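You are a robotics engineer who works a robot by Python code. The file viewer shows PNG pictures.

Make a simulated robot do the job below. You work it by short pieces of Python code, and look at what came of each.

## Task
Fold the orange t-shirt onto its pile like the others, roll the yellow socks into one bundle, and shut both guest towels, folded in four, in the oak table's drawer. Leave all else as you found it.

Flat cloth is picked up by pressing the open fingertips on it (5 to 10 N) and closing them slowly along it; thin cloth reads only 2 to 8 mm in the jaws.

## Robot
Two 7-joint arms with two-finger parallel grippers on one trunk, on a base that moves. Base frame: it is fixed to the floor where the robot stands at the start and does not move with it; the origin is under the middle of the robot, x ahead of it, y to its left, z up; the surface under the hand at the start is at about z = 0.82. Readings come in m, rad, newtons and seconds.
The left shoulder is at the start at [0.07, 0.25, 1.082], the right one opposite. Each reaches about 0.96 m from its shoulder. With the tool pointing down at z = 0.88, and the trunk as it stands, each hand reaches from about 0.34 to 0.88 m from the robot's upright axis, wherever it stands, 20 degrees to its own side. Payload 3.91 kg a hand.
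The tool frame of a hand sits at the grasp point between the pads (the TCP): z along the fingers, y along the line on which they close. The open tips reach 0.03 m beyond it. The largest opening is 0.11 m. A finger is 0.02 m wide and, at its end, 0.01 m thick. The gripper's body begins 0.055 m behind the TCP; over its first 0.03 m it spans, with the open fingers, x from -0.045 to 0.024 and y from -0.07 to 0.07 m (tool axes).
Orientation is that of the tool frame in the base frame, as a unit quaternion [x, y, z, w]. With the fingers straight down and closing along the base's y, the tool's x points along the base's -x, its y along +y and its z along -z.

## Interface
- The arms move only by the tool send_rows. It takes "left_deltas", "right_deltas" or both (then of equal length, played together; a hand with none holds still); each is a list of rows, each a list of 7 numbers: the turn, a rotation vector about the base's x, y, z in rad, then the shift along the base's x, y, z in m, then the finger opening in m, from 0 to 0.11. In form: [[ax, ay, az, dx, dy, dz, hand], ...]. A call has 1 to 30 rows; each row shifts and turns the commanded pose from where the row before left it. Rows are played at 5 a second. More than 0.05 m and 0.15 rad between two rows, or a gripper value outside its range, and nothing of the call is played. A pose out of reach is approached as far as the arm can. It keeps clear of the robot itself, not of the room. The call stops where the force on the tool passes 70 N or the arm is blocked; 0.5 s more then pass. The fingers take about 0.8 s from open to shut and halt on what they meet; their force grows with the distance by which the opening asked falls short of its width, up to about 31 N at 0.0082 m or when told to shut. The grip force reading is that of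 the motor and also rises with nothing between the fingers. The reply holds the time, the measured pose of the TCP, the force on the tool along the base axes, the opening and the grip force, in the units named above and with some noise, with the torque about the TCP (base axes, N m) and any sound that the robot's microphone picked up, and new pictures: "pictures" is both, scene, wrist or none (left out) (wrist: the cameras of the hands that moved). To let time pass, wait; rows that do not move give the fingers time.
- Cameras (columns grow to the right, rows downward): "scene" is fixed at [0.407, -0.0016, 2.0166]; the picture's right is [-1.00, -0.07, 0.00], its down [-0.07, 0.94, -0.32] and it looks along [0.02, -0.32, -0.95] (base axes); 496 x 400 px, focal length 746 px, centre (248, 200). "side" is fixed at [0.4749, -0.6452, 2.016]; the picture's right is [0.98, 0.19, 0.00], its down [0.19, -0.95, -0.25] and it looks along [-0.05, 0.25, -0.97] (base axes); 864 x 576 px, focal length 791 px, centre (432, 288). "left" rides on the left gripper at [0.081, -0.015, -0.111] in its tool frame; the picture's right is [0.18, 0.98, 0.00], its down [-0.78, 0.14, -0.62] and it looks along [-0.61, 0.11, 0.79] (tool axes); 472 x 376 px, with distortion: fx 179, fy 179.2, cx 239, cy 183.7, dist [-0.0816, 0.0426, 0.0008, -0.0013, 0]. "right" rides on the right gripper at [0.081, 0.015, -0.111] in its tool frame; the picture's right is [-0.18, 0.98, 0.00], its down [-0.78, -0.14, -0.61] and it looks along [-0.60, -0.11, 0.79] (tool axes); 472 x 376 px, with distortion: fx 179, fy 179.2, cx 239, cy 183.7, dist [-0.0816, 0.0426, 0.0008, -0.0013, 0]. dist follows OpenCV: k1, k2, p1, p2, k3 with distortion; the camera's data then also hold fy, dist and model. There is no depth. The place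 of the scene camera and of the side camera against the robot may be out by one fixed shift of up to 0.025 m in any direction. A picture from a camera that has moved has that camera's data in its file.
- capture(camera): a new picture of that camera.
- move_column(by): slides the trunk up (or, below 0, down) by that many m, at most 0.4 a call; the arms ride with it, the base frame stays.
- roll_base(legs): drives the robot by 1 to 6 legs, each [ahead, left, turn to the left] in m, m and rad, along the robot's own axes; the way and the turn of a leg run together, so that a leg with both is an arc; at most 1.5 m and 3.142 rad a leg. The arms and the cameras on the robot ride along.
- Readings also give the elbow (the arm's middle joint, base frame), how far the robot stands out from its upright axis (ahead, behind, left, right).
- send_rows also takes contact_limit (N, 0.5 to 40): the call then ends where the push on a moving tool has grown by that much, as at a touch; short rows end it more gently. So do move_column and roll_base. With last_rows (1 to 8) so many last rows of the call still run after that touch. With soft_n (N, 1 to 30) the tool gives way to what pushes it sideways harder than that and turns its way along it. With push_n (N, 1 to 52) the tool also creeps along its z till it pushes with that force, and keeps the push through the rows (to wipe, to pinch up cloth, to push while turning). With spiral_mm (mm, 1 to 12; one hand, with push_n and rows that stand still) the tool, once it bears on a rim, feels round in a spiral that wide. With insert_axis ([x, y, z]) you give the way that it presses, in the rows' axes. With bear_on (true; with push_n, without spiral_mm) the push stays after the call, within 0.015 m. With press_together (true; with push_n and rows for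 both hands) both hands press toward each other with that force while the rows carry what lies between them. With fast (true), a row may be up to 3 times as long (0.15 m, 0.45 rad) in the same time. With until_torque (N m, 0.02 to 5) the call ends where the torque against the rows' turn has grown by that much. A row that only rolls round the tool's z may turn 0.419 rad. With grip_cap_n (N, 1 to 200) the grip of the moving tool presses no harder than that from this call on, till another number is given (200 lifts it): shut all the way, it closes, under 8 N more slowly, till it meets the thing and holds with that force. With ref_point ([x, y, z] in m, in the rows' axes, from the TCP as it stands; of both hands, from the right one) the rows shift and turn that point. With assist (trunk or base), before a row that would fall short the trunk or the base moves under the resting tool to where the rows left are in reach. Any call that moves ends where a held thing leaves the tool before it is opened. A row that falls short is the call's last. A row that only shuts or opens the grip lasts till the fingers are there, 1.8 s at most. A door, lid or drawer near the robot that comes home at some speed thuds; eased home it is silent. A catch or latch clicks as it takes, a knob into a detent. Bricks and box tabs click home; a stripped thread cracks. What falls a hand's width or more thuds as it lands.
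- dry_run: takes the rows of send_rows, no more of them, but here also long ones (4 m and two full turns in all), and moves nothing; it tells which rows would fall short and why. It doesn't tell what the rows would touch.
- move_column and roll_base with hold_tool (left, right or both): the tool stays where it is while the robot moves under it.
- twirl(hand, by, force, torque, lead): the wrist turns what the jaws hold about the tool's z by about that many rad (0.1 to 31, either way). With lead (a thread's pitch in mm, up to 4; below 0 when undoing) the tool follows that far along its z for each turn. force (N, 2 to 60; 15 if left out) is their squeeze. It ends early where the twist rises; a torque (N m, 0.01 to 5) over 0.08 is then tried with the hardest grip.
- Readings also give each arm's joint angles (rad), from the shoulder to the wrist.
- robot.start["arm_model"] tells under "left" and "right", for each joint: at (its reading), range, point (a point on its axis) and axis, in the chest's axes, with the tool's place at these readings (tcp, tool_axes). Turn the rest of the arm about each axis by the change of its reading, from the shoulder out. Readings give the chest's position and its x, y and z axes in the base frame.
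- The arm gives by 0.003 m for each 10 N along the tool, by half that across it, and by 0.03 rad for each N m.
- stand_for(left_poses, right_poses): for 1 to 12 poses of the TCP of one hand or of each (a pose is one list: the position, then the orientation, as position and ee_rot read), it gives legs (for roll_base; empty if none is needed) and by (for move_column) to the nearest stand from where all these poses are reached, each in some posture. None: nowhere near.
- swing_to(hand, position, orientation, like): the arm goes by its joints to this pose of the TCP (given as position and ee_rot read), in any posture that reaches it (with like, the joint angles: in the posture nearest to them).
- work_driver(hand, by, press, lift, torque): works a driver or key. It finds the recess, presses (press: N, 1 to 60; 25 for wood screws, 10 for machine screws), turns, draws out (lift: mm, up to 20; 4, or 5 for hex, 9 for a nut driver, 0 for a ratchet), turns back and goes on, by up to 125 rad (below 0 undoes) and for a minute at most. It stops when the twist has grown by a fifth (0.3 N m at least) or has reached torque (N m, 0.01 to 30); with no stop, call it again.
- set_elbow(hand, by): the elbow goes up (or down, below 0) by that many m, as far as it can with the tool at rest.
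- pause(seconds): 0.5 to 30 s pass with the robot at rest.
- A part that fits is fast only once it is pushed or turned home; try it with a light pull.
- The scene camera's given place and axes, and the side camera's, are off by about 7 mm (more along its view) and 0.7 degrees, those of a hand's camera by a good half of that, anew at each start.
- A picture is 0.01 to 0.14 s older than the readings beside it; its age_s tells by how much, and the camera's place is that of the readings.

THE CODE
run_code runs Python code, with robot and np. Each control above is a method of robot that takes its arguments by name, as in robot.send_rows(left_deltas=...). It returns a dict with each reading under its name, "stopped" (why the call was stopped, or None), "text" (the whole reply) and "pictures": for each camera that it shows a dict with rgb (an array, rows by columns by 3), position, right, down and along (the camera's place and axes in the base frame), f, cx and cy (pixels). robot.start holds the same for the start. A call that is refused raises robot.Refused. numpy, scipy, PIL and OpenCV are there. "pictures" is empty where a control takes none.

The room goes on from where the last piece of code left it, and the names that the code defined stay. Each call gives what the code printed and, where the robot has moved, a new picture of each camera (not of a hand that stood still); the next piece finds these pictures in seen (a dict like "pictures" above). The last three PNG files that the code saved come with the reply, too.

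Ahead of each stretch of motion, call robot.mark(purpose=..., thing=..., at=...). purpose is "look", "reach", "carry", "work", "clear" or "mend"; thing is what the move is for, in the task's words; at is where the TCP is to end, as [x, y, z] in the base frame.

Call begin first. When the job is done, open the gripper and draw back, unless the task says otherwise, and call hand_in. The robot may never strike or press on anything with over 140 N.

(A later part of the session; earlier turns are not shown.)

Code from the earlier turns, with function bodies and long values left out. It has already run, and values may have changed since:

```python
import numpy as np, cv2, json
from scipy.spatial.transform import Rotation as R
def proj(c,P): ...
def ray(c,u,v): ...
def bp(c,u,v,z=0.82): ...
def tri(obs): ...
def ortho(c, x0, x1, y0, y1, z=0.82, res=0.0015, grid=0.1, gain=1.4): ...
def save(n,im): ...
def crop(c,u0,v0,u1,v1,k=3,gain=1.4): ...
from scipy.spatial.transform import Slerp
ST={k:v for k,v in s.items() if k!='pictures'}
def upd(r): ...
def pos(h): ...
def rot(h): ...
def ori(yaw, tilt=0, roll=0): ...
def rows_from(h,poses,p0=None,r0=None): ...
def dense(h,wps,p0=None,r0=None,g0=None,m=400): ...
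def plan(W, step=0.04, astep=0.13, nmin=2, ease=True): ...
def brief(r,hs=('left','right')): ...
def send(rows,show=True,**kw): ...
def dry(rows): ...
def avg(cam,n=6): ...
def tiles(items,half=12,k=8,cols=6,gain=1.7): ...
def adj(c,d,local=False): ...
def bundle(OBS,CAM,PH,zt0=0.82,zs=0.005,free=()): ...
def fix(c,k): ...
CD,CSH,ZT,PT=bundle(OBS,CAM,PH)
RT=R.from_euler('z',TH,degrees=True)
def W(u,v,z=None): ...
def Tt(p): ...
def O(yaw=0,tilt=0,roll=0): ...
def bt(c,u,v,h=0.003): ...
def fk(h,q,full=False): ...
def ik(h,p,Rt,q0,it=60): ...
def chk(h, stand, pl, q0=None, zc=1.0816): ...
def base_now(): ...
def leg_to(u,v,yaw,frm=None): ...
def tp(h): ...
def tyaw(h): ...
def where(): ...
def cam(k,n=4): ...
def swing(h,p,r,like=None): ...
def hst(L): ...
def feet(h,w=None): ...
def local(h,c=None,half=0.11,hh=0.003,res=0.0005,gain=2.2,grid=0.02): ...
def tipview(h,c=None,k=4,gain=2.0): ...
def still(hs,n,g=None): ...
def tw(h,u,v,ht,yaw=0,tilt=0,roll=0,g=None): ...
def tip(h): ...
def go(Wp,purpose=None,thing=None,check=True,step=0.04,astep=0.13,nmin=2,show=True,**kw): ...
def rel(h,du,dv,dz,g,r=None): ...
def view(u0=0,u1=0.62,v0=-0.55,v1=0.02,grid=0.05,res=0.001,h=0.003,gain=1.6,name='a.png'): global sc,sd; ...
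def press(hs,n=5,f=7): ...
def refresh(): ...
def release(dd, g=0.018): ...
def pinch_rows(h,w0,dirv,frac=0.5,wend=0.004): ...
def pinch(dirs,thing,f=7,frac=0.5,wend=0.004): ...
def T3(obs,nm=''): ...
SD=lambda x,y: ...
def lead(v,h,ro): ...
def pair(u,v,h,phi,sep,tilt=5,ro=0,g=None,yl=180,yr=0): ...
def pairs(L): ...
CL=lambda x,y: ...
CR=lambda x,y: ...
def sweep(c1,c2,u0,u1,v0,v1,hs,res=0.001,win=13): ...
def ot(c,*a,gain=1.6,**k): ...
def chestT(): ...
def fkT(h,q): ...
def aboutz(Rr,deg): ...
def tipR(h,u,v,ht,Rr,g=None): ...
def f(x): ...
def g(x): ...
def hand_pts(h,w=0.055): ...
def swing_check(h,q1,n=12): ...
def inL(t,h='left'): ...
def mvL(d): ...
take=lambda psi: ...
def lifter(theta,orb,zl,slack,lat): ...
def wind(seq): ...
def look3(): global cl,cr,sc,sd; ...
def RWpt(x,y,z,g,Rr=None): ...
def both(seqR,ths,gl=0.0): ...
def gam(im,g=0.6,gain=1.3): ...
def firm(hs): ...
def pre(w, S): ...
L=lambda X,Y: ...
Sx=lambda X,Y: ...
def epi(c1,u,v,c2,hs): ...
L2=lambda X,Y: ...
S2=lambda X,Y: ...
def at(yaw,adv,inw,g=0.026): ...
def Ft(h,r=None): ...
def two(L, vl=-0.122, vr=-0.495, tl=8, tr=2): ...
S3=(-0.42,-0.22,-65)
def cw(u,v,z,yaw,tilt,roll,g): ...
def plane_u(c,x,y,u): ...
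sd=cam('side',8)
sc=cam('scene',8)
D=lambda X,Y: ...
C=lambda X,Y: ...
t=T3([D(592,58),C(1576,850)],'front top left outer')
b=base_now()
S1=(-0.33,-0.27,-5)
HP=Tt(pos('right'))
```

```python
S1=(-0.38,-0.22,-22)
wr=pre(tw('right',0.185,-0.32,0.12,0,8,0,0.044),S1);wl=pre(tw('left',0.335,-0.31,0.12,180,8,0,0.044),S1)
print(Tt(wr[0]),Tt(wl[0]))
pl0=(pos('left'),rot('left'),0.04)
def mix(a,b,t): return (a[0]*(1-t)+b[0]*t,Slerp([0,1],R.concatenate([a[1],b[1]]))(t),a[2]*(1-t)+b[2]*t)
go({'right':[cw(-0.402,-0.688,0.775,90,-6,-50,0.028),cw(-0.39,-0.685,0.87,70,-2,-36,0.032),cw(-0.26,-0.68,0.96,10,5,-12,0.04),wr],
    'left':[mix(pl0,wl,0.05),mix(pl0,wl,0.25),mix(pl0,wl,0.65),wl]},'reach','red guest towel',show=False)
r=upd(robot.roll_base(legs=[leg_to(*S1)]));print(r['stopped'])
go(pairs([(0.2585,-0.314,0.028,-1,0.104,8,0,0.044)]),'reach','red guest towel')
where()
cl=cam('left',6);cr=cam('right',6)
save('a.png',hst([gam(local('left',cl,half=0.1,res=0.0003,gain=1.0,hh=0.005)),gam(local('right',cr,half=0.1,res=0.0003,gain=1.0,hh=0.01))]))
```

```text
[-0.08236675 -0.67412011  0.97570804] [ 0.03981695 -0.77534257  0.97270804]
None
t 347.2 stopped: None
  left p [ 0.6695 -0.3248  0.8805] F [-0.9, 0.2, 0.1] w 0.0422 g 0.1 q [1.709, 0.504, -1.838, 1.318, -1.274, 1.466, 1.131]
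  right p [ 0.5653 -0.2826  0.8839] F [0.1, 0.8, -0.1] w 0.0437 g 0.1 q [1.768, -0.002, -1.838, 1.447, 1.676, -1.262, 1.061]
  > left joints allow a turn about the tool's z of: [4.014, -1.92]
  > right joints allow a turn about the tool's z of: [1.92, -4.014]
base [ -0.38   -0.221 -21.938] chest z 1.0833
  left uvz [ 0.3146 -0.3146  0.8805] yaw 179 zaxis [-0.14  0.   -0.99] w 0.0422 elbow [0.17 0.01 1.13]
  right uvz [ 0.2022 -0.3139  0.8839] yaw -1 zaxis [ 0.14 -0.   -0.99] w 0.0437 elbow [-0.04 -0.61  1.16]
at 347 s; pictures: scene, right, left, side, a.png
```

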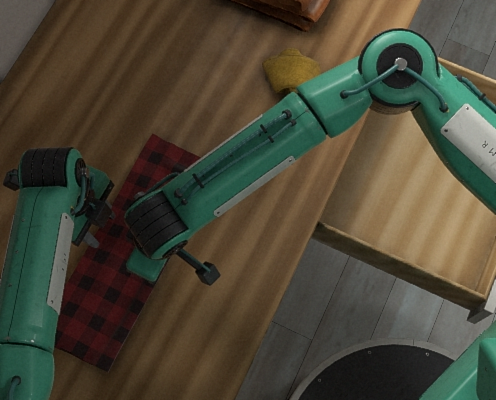

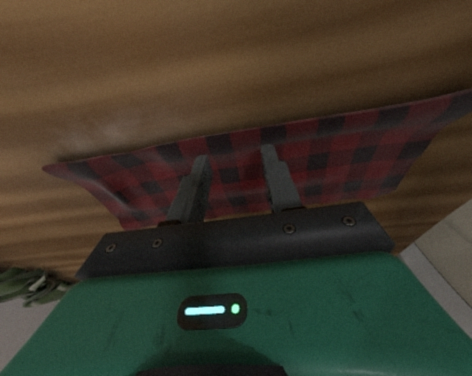

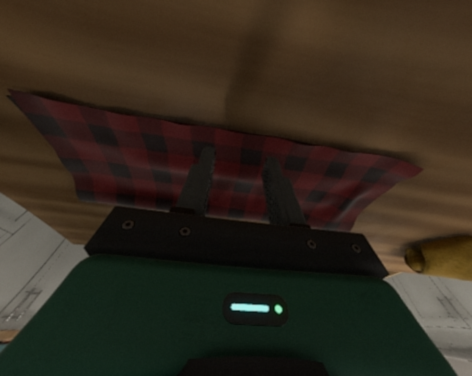

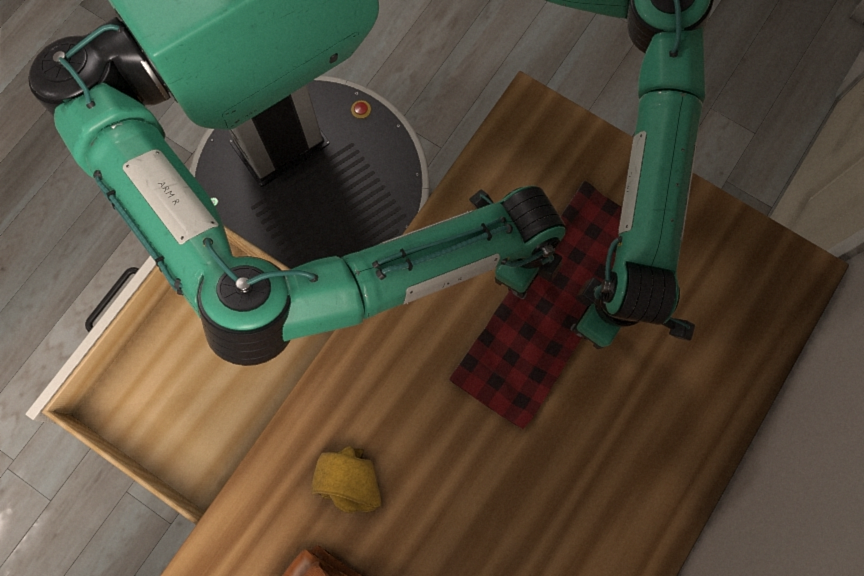

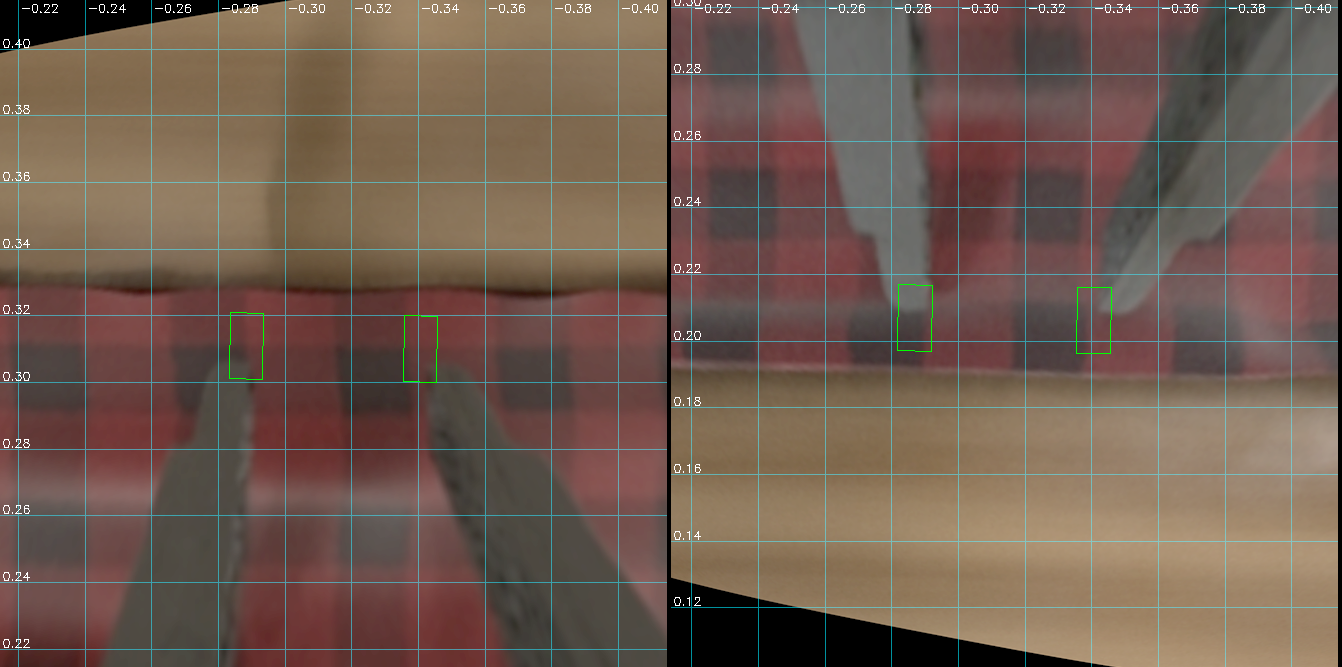

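```python
go({'left':[tw('left',0.3045,-0.3155,0.010,179,7,0,0.044)],'right':[tw('right',0.206,-0.3145,0.012,-1,8,0,0.044)]},'reach','red guest towel',show=False,step=0.015)
pinch({'left':[0,0],'right':[0,0]},'red guest towel',frac=0.0)
firm(['left','right'])
cl=cam('left',6);cr=cam('right',6)
save('a.png',hst([gam(crop(cl,0,60,472,230,k=2,gain=1.0)),gam(crop(cr,0,60,472,230,k=2,gain=1.0))]))
view(0.12,0.42,-0.58,-0.04,res=0.0007,name='b.png')
```

```text
press [('left', array([ 0.3031, -0.3165,  0.0015]), [0.8, 0.2, 7.3]), ('right', array([ 0.2066, -0.3142,  0.0017]), [0.0, -0.1, 6.8])] None
pinch None [('left', array([ 0.3025, -0.3169,  0.0014]), 0.0023, 30.8, [-1.0, 1.2, 6.3]), ('right', array([ 0.2069, -0.3141,  0.0016]), 0.0049, 7.7, [-0.9, 1.2, 8.9])]
firm [('right', 0.0038, 30.6)]
at 358 s; pictures: scene, right, left, side, a.png, b.png
```

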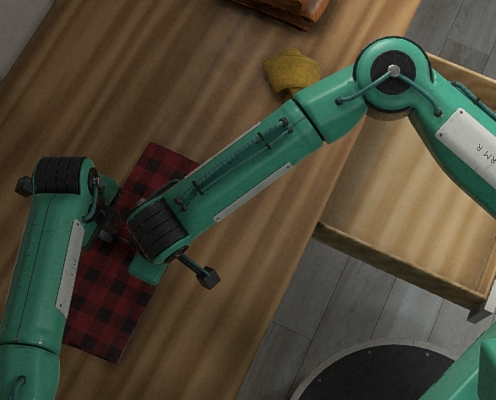

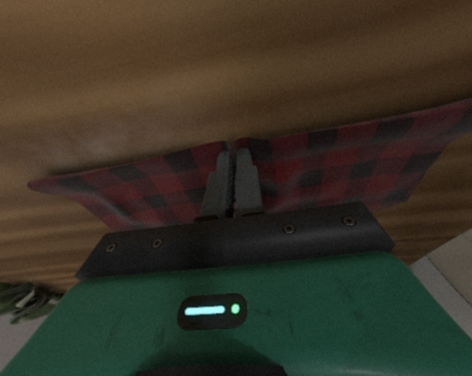

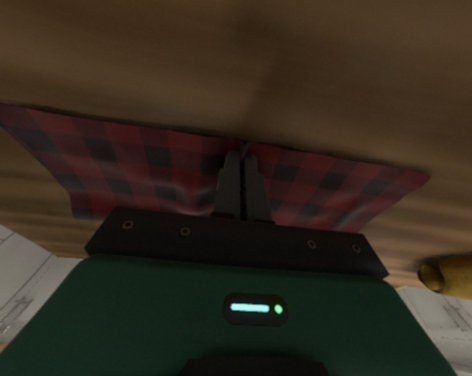

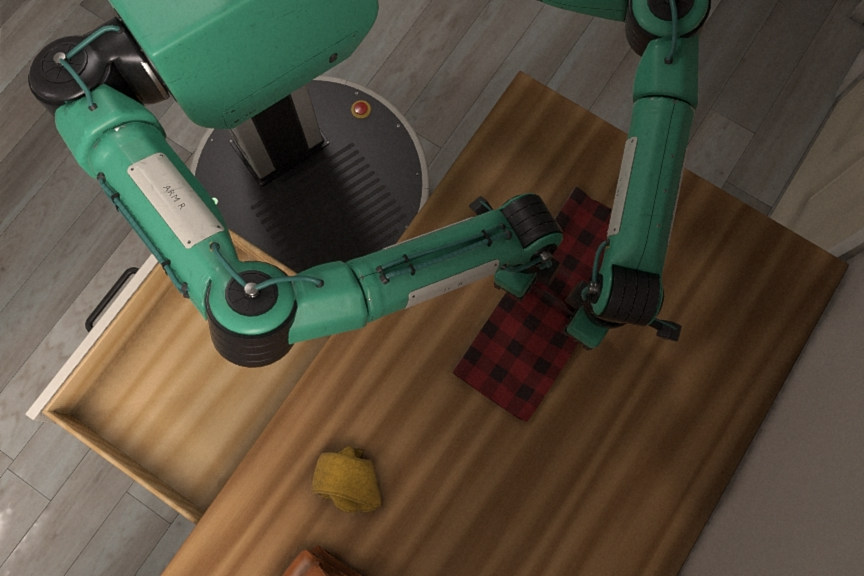

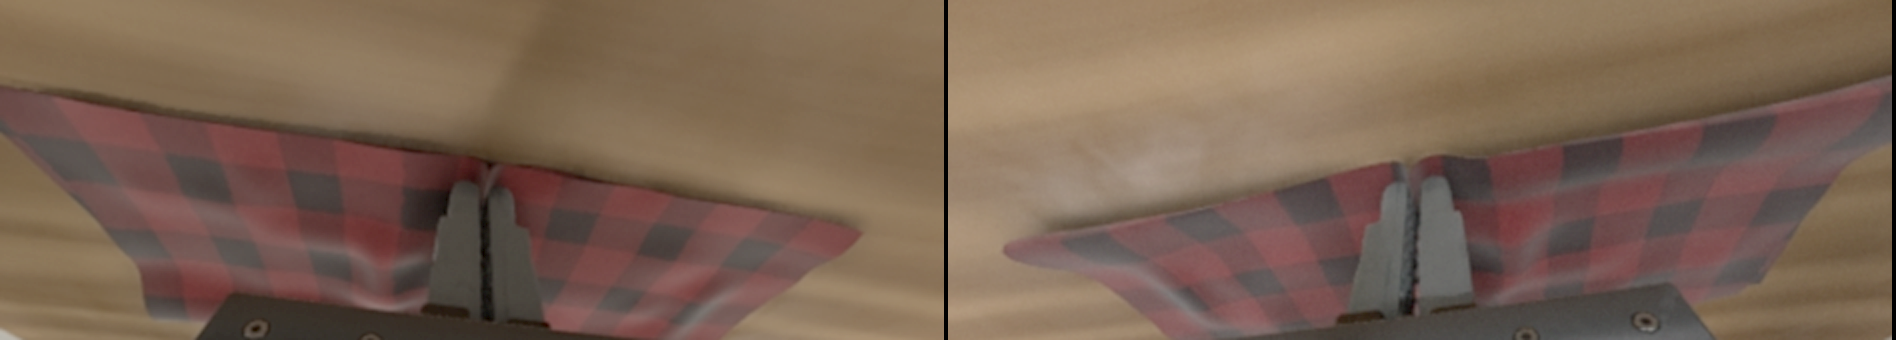

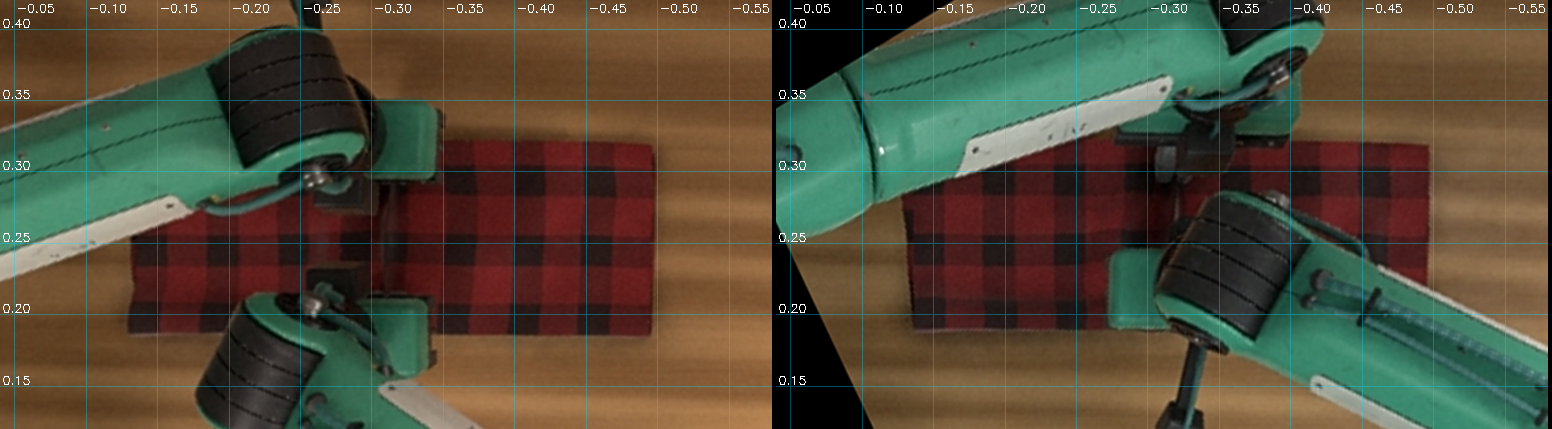

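```python
z0=gam(crop(cam('left',12),200,120,290,180,k=9,gain=1.0),g=0.55,gain=1.5)
go({'left':[tw('left',0.3035,-0.3165,0.035,179,7,0,0.0)],'right':[tw('right',0.2065,-0.3142,0.035,-1,8,0,0.0)]},'work','red guest towel',step=0.02)
cl=cam('left',10);cr=cam('right',6)
save('a.png',hst([gam(crop(cl,0,60,472,230,k=2,gain=1.0)),gam(crop(cr,0,60,472,230,k=2,gain=1.0))]))
save('b.png',hst([z0,gam(crop(cl,180,110,310,200,k=7,gain=1.0),g=0.55,gain=1.5)]))
```

```text
t 359.4 stopped: None
  left p [ 0.6621 -0.323   0.8841] F [-0.9, 0.3, -0.1] w 0.0023 g 31.1 q [1.717, 0.513, -1.833, 1.356, -1.293, 1.464, 1.168]
  right p [ 0.5663 -0.2836  0.887 ] F [0.1, 0.7, -0.5] w 0.0038 g 30.4 q [1.758, 0.002, -1.815, 1.44, 1.665, -1.286, 1.061]
  > left joints allow a turn about the tool's z of: [2.967, -1.92]
  > right joints allow a turn about the tool's z of: [1.92, -2.967]
at 359 s; pictures: scene, right, left, side, a.png, b.png
```

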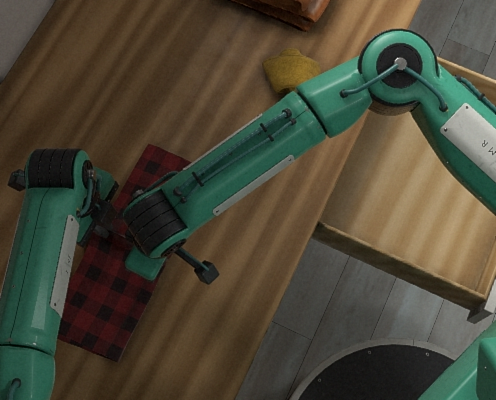

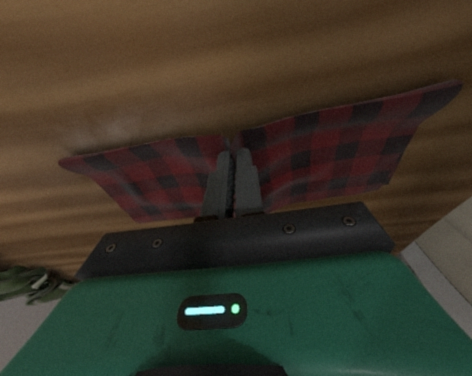

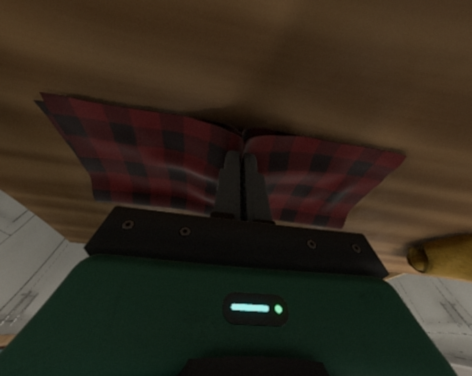

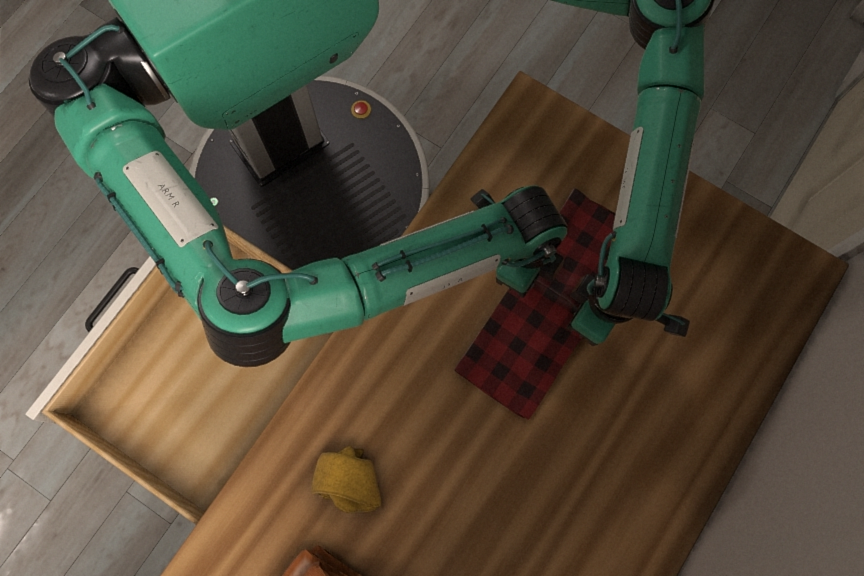

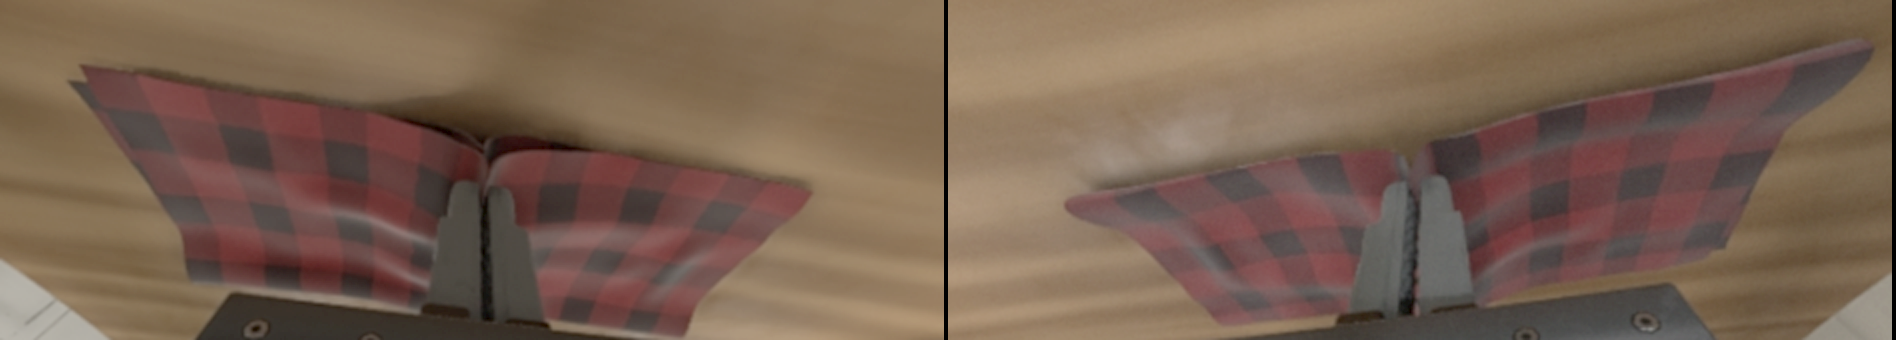

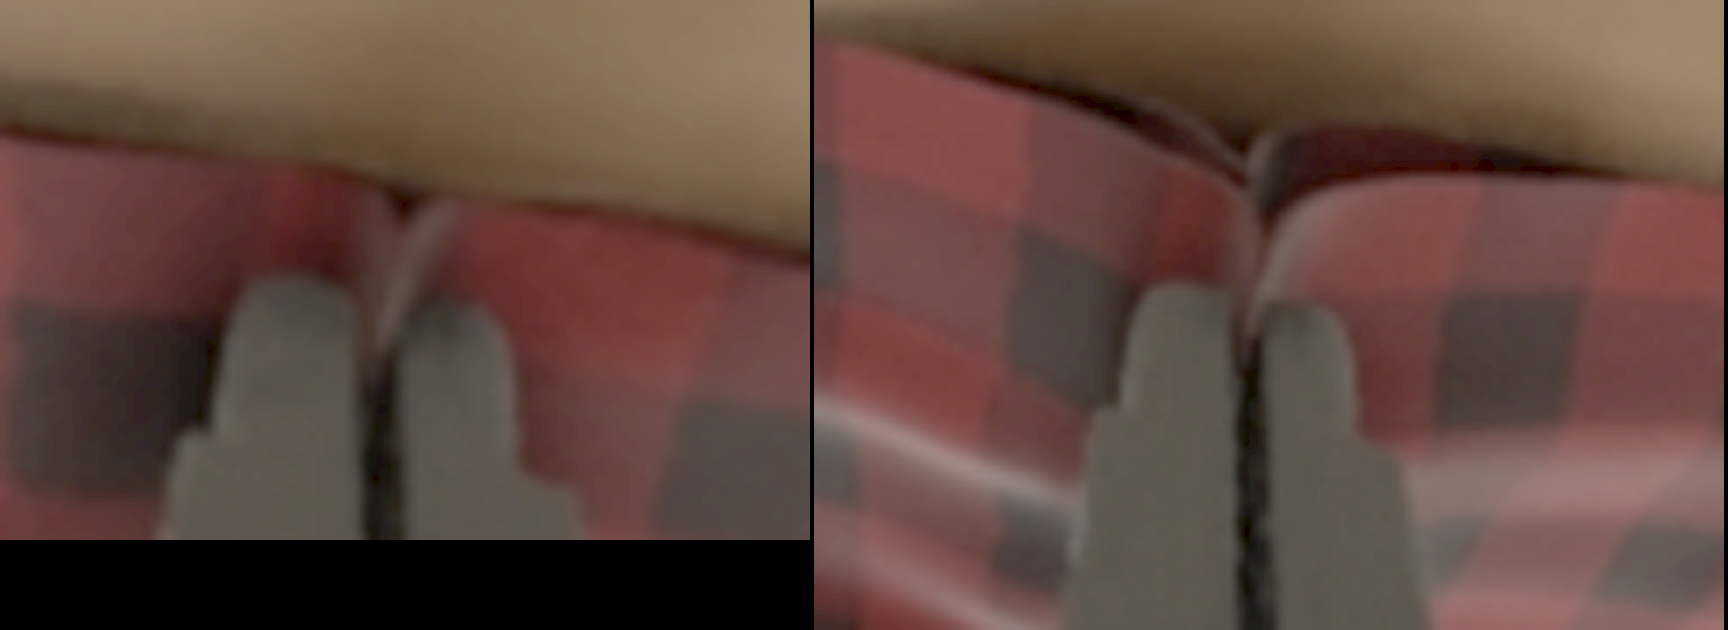

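```python
go({'left':[tw('left',0.3045,-0.3165,0.11,179,7,0,0.0)],'right':[tw('right',0.206,-0.3142,0.11,-1,8,0,0.0)]},'work','red guest towel',step=0.025)
cl=cam('left',10);cr=cam('right',6)
save('a.png',hst([gam(crop(cl,110,60,370,210,k=4,gain=1.0),g=0.55,gain=1.5),gam(crop(cr,110,60,370,210,k=3,gain=1.0))]))
```

```text
t 360.8 stopped: None
  left p [ 0.6634 -0.3241  0.9631] F [-1.4, 0.3, -0.2] w 0.0023 g 30.8 q [1.812, 0.511, -1.782, 1.335, -1.234, 1.576, 1.154]
  right p [ 0.5651 -0.2827  0.9657] F [0.6, 0.3, -0.6] w 0.0038 g 30.3 q [1.855, 0.014, -1.737, 1.428, 1.756, -1.384, 1.028]
  > left joints allow a turn about the tool's z of: [2.967, -1.92]
  > right joints allow a turn about the tool's z of: [2.269, -2.967]
at 361 s; pictures: scene, right, left, side, a.png
```

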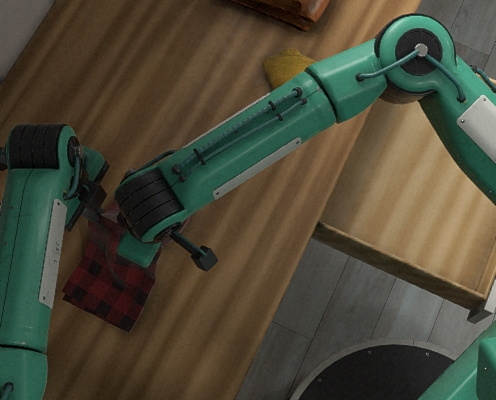

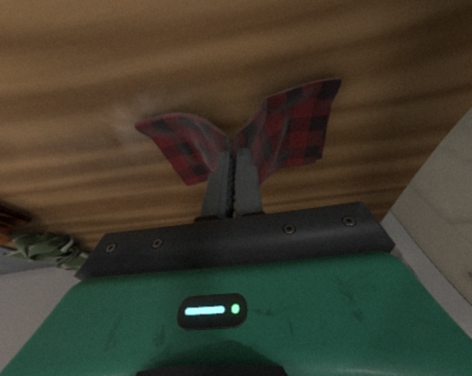

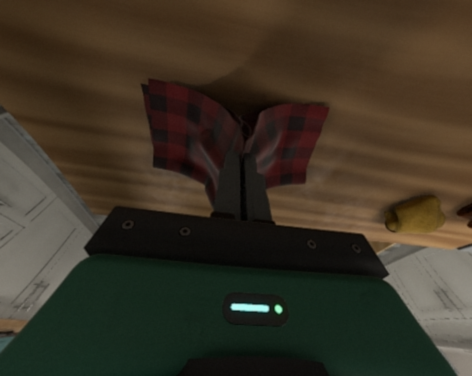

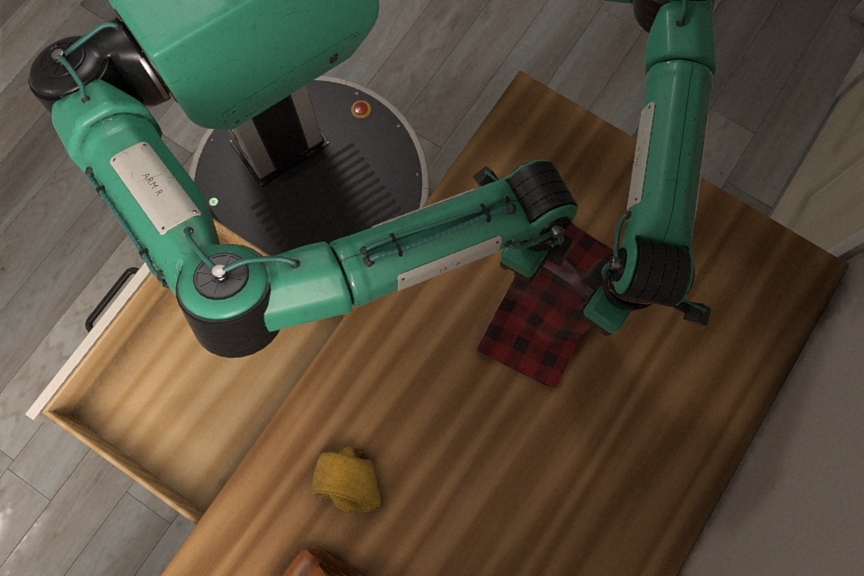

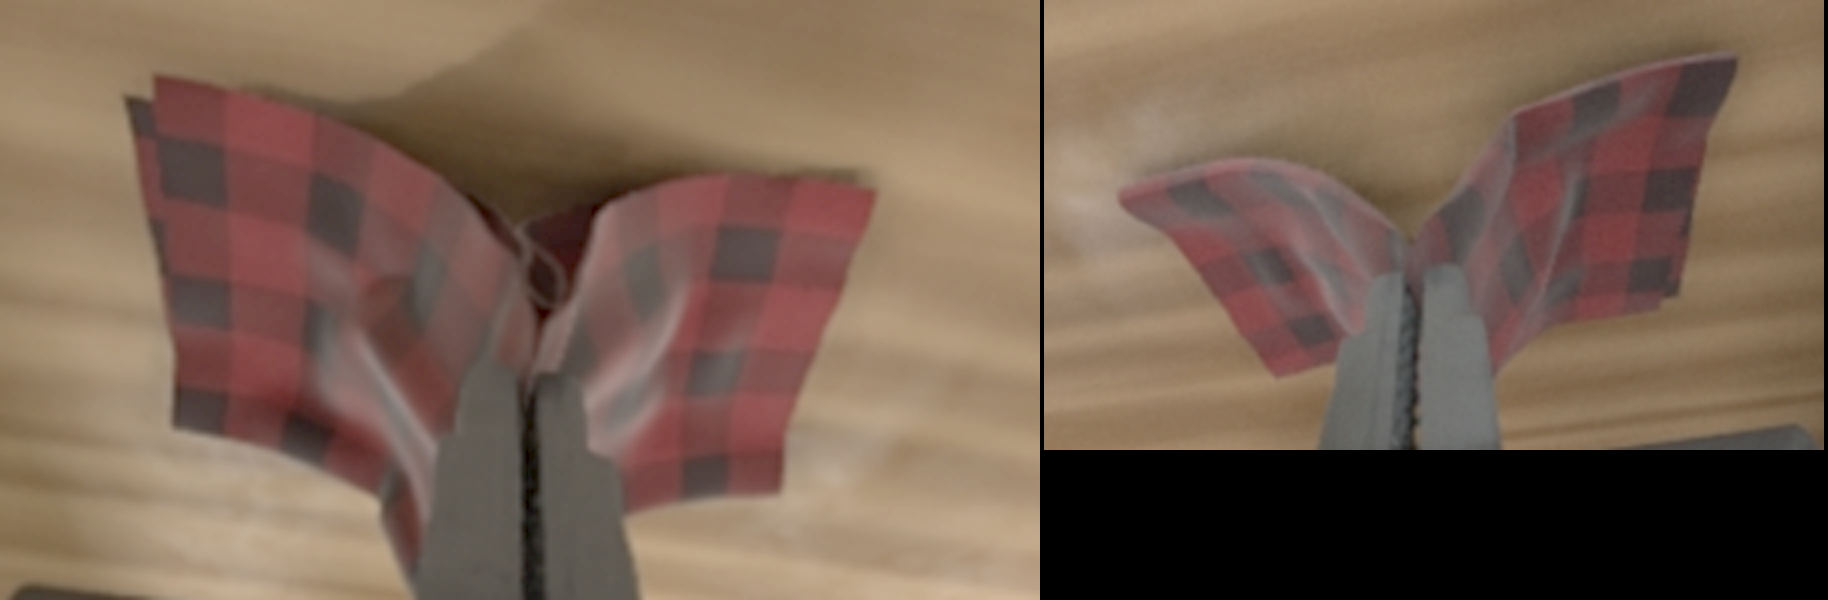

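```python
for u in (0.325,0.32,0.315,0.31,0.30):
    print(u,(plane_u(cl,248.4,136.0,u)-[0,0,ZT]).round(3),(plane_u(cl,240,117,u)-[0,0,ZT]).round(3),(plane_u(cl,243.5,150,u)-[0,0,ZT]).round(3))
for nm,x,y in [('top corner +v',148.5,78.5),('low corner +v',141,84),('top corner -v',328,107)]: print(nm,bt(cl,x,y,0.003).round(3))
cl=cam('left',20)
save('a.png',gam(crop(cl,205,95,285,170,k=12,gain=1.0),g=0.5,gain=1.6))
```

```text
0.325 [ 0.325 -0.321  0.096] [ 0.325 -0.313  0.06 ] [ 0.325 -0.316  0.119]
0.32 [ 0.32  -0.322  0.088] [ 0.32  -0.313  0.049] [ 0.32  -0.317  0.112]
0.315 [ 0.315 -0.323  0.079] [ 0.315 -0.314  0.038] [ 0.315 -0.318  0.104]
0.31 [ 0.31  -0.324  0.07 ] [ 0.31  -0.315  0.027] [ 0.31  -0.319  0.097]
0.3 [ 0.3   -0.326  0.052] [ 0.3   -0.316  0.005] [ 0.3   -0.321  0.082]
top corner +v [ 0.331 -0.2    0.829]
low corner +v [ 0.323 -0.189  0.829]
top corner -v [ 0.333 -0.428  0.829]
at 361 s; pictures: a.png
```

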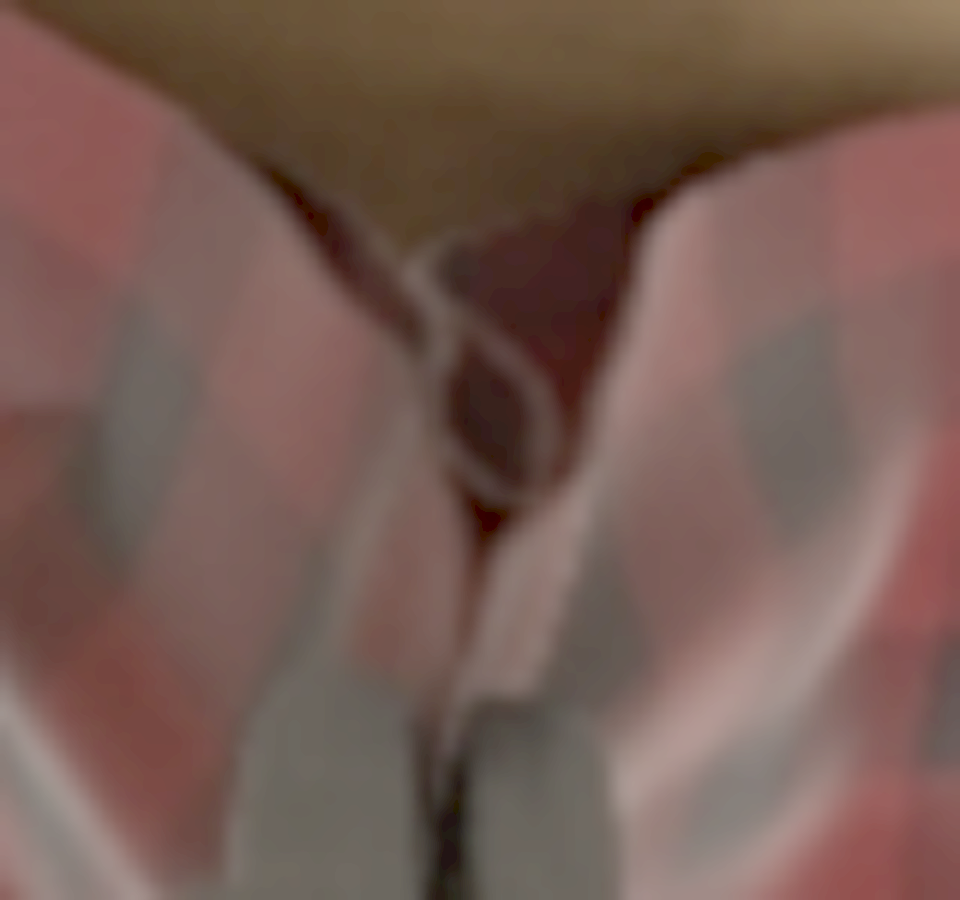

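```python
go({'left':[tw('left',0.3045,-0.3175,0.098,179,7,0,0.022),tw('left',0.304,-0.319,0.072,179,7,0,0.036)]},'mend','red guest towel',step=0.012)
cl=cam('left',12)
save('a.png',gam(crop(cl,130,70,350,210,k=7,gain=1.0),g=0.5,gain=1.6))
```

```text
t 362.7 stopped: None
  left p [ 0.661  -0.3263  0.9243] F [-1.0, 0.4, 0.2] w 0.0369 g 0.1 q [1.763, 0.511, -1.799, 1.351, -1.271, 1.52, 1.171]
  > left joints allow a turn about the tool's z of: [4.189, -1.92]
at 363 s; pictures: scene, left, side, a.png
```

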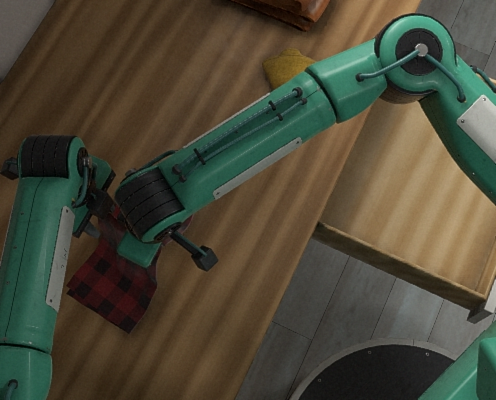

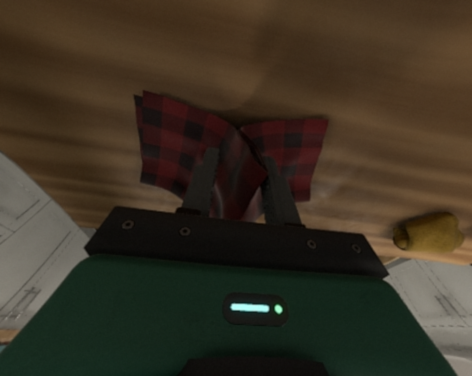

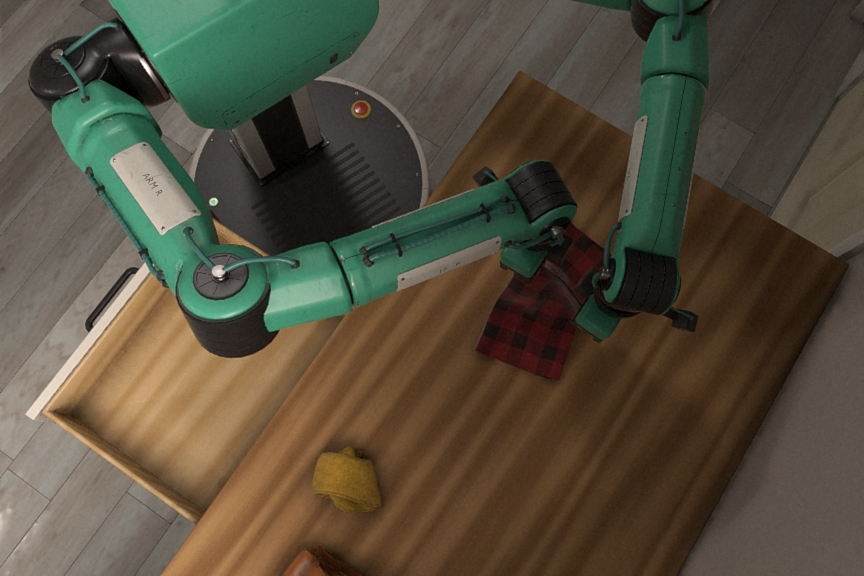

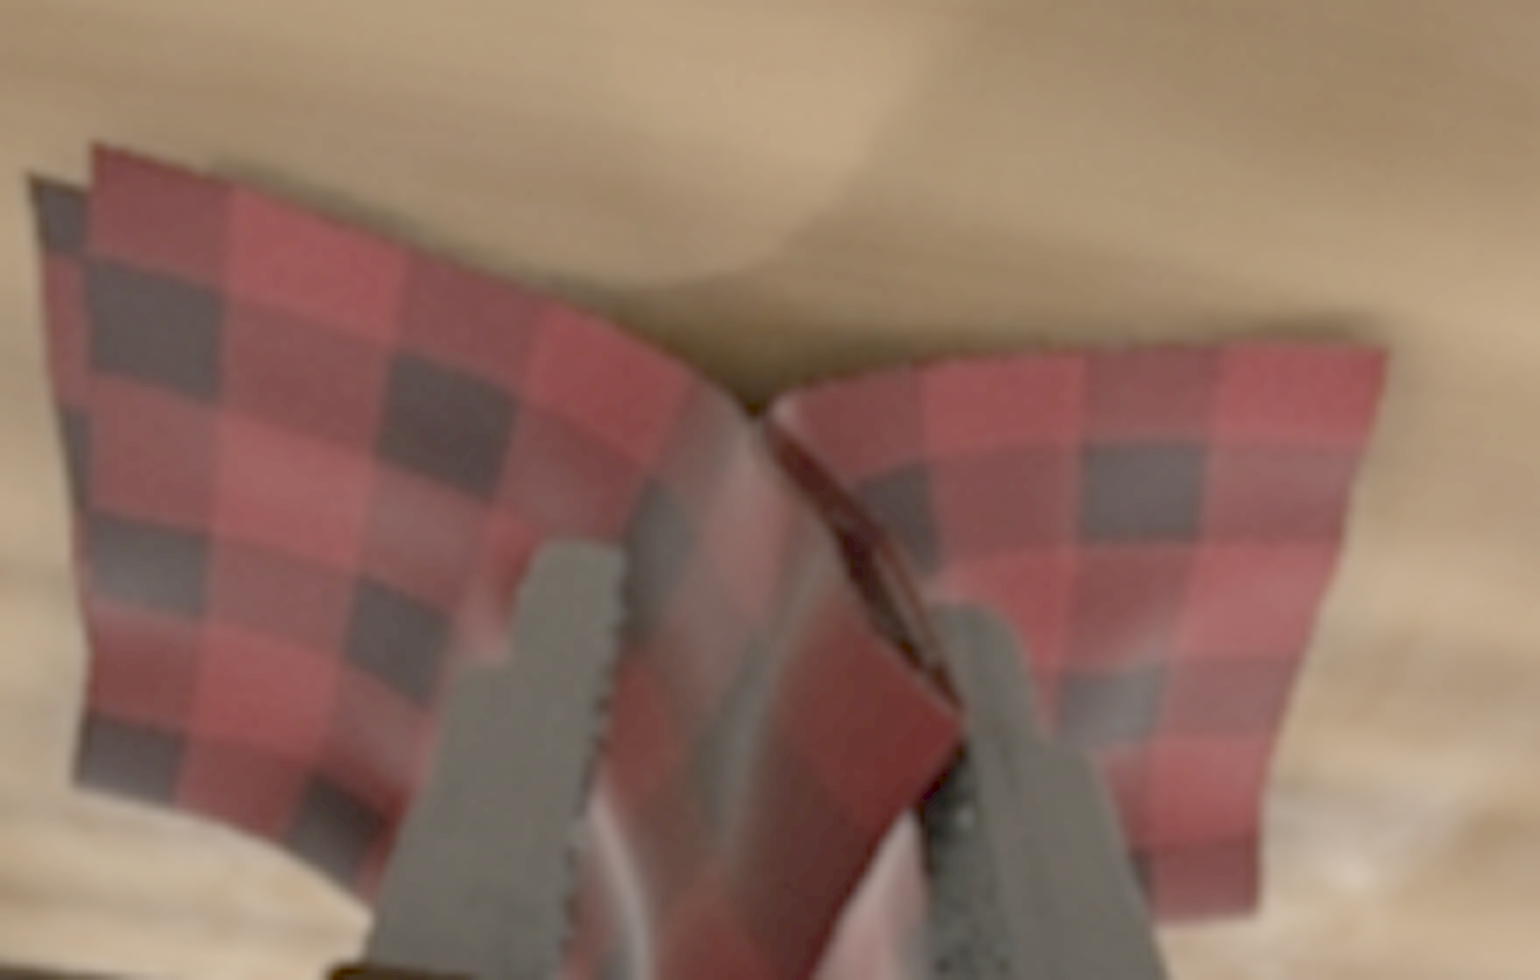

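```python
go({'left':[tw('left',0.306,-0.322,0.063,179,7,0,0.026)]},'mend','red guest towel',step=0.01,show=False)
send({'left':[[0,0,0,0,0,0,0.0]]*2});firm(['left'])
cl=cam('left',12)
save('a.png',gam(crop(cl,130,70,350,210,k=5,gain=1.0),g=0.5,gain=1.6))
```

```text
t 364.4 stopped: None
  left p [ 0.662 -0.33   0.916] F [-0.8, 0.2, 0.0] w 0.0046 g 31.0 q [1.751, 0.497, -1.805, 1.333, -1.278, 1.517, 1.168]
  > left joints allow a turn about the tool's z of: [4.189, -1.92]
at 364 s; pictures: scene, left, side, a.png
```

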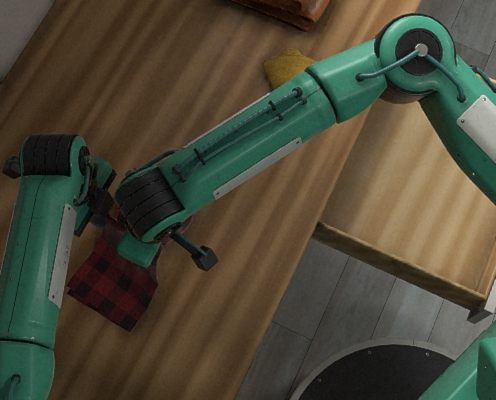

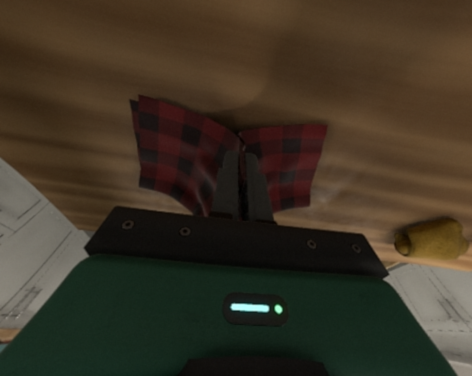

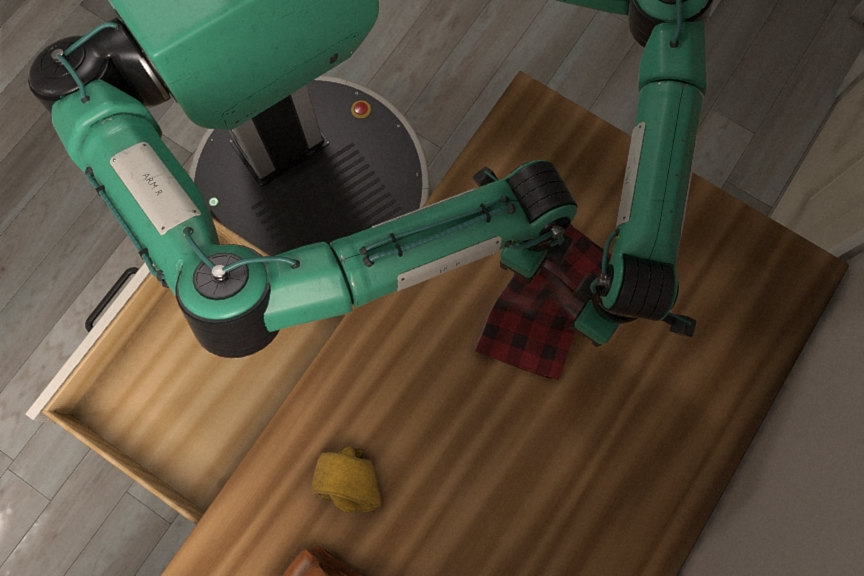

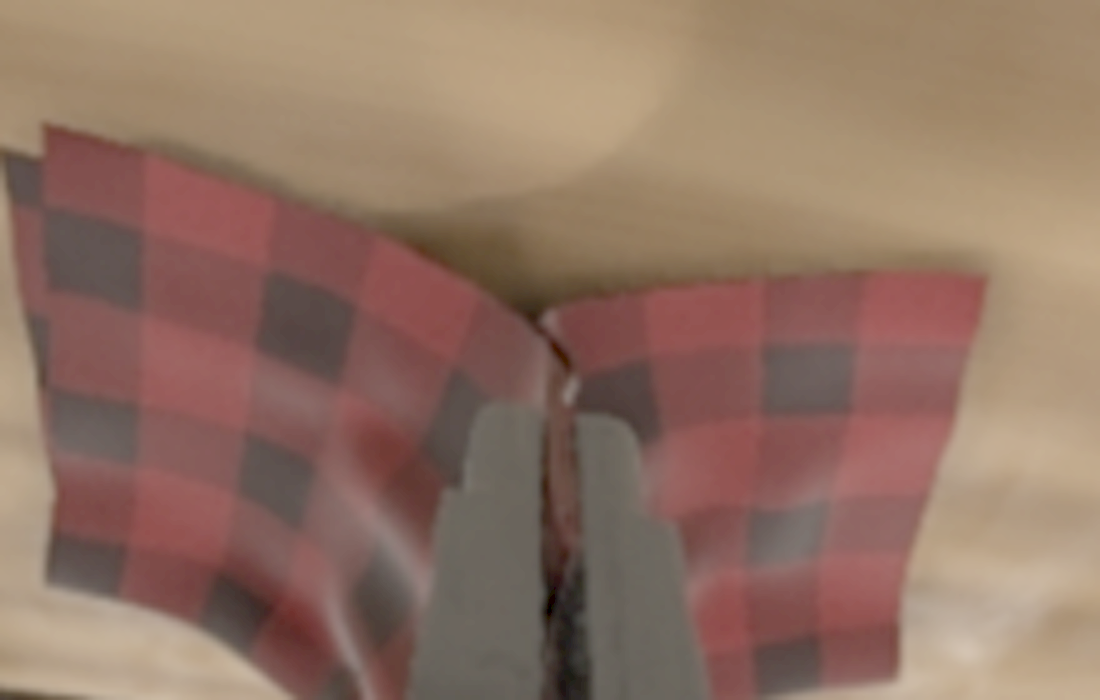

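```python
go({'left':[tw('left',0.306,-0.318,0.115,179,7,0,0.0),tw('left',0.306,-0.316,0.24,179,7,0,0.0)],'right':[tw('right',0.206,-0.3145,0.135,-1,8,0,0.0),tw('right',0.205,-0.3145,0.26,-1,8,0,0.0)]},'work','red guest towel',step=0.025)
cl=cam('left',10);cr=cam('right',10);sc=cam('scene',10);sd=cam('side',6)
save('a.png',hst([gam(crop(cl,170,50,310,200,k=5,gain=1.0),g=0.55,gain=1.5),gam(crop(cr,170,50,310,200,k=5,gain=1.0),g=0.55,gain=1.5)]))
save('b.png',hst([gam(crop(sc,30,150,190,300,k=5,gain=1.0),gain=1.6),gam(crop(sd,500,220,660,370,k=5,gain=1.0))]))
```

```text
t 366.7 stopped: None
  left p [ 0.6649 -0.3249  1.0922] F [-1.1, 0.3, -0.1] w 0.0046 g 30.8 q [1.967, 0.459, -1.724, 1.203, -1.143, 1.772, 1.127]
  right p [ 0.5643 -0.2829  1.1162] F [-0.2, 0.7, -0.7] w 0.0038 g 30.2 q [2.03, -0.002, -1.597, 1.281, 1.904, -1.583, 0.929]
  > left joints allow a turn about the tool's z of: [4.189, -2.094]
  > right joints allow a turn about the tool's z of: [1.745, -2.967]
at 368 s; pictures: scene, right, left, side, a.png, b.png
```

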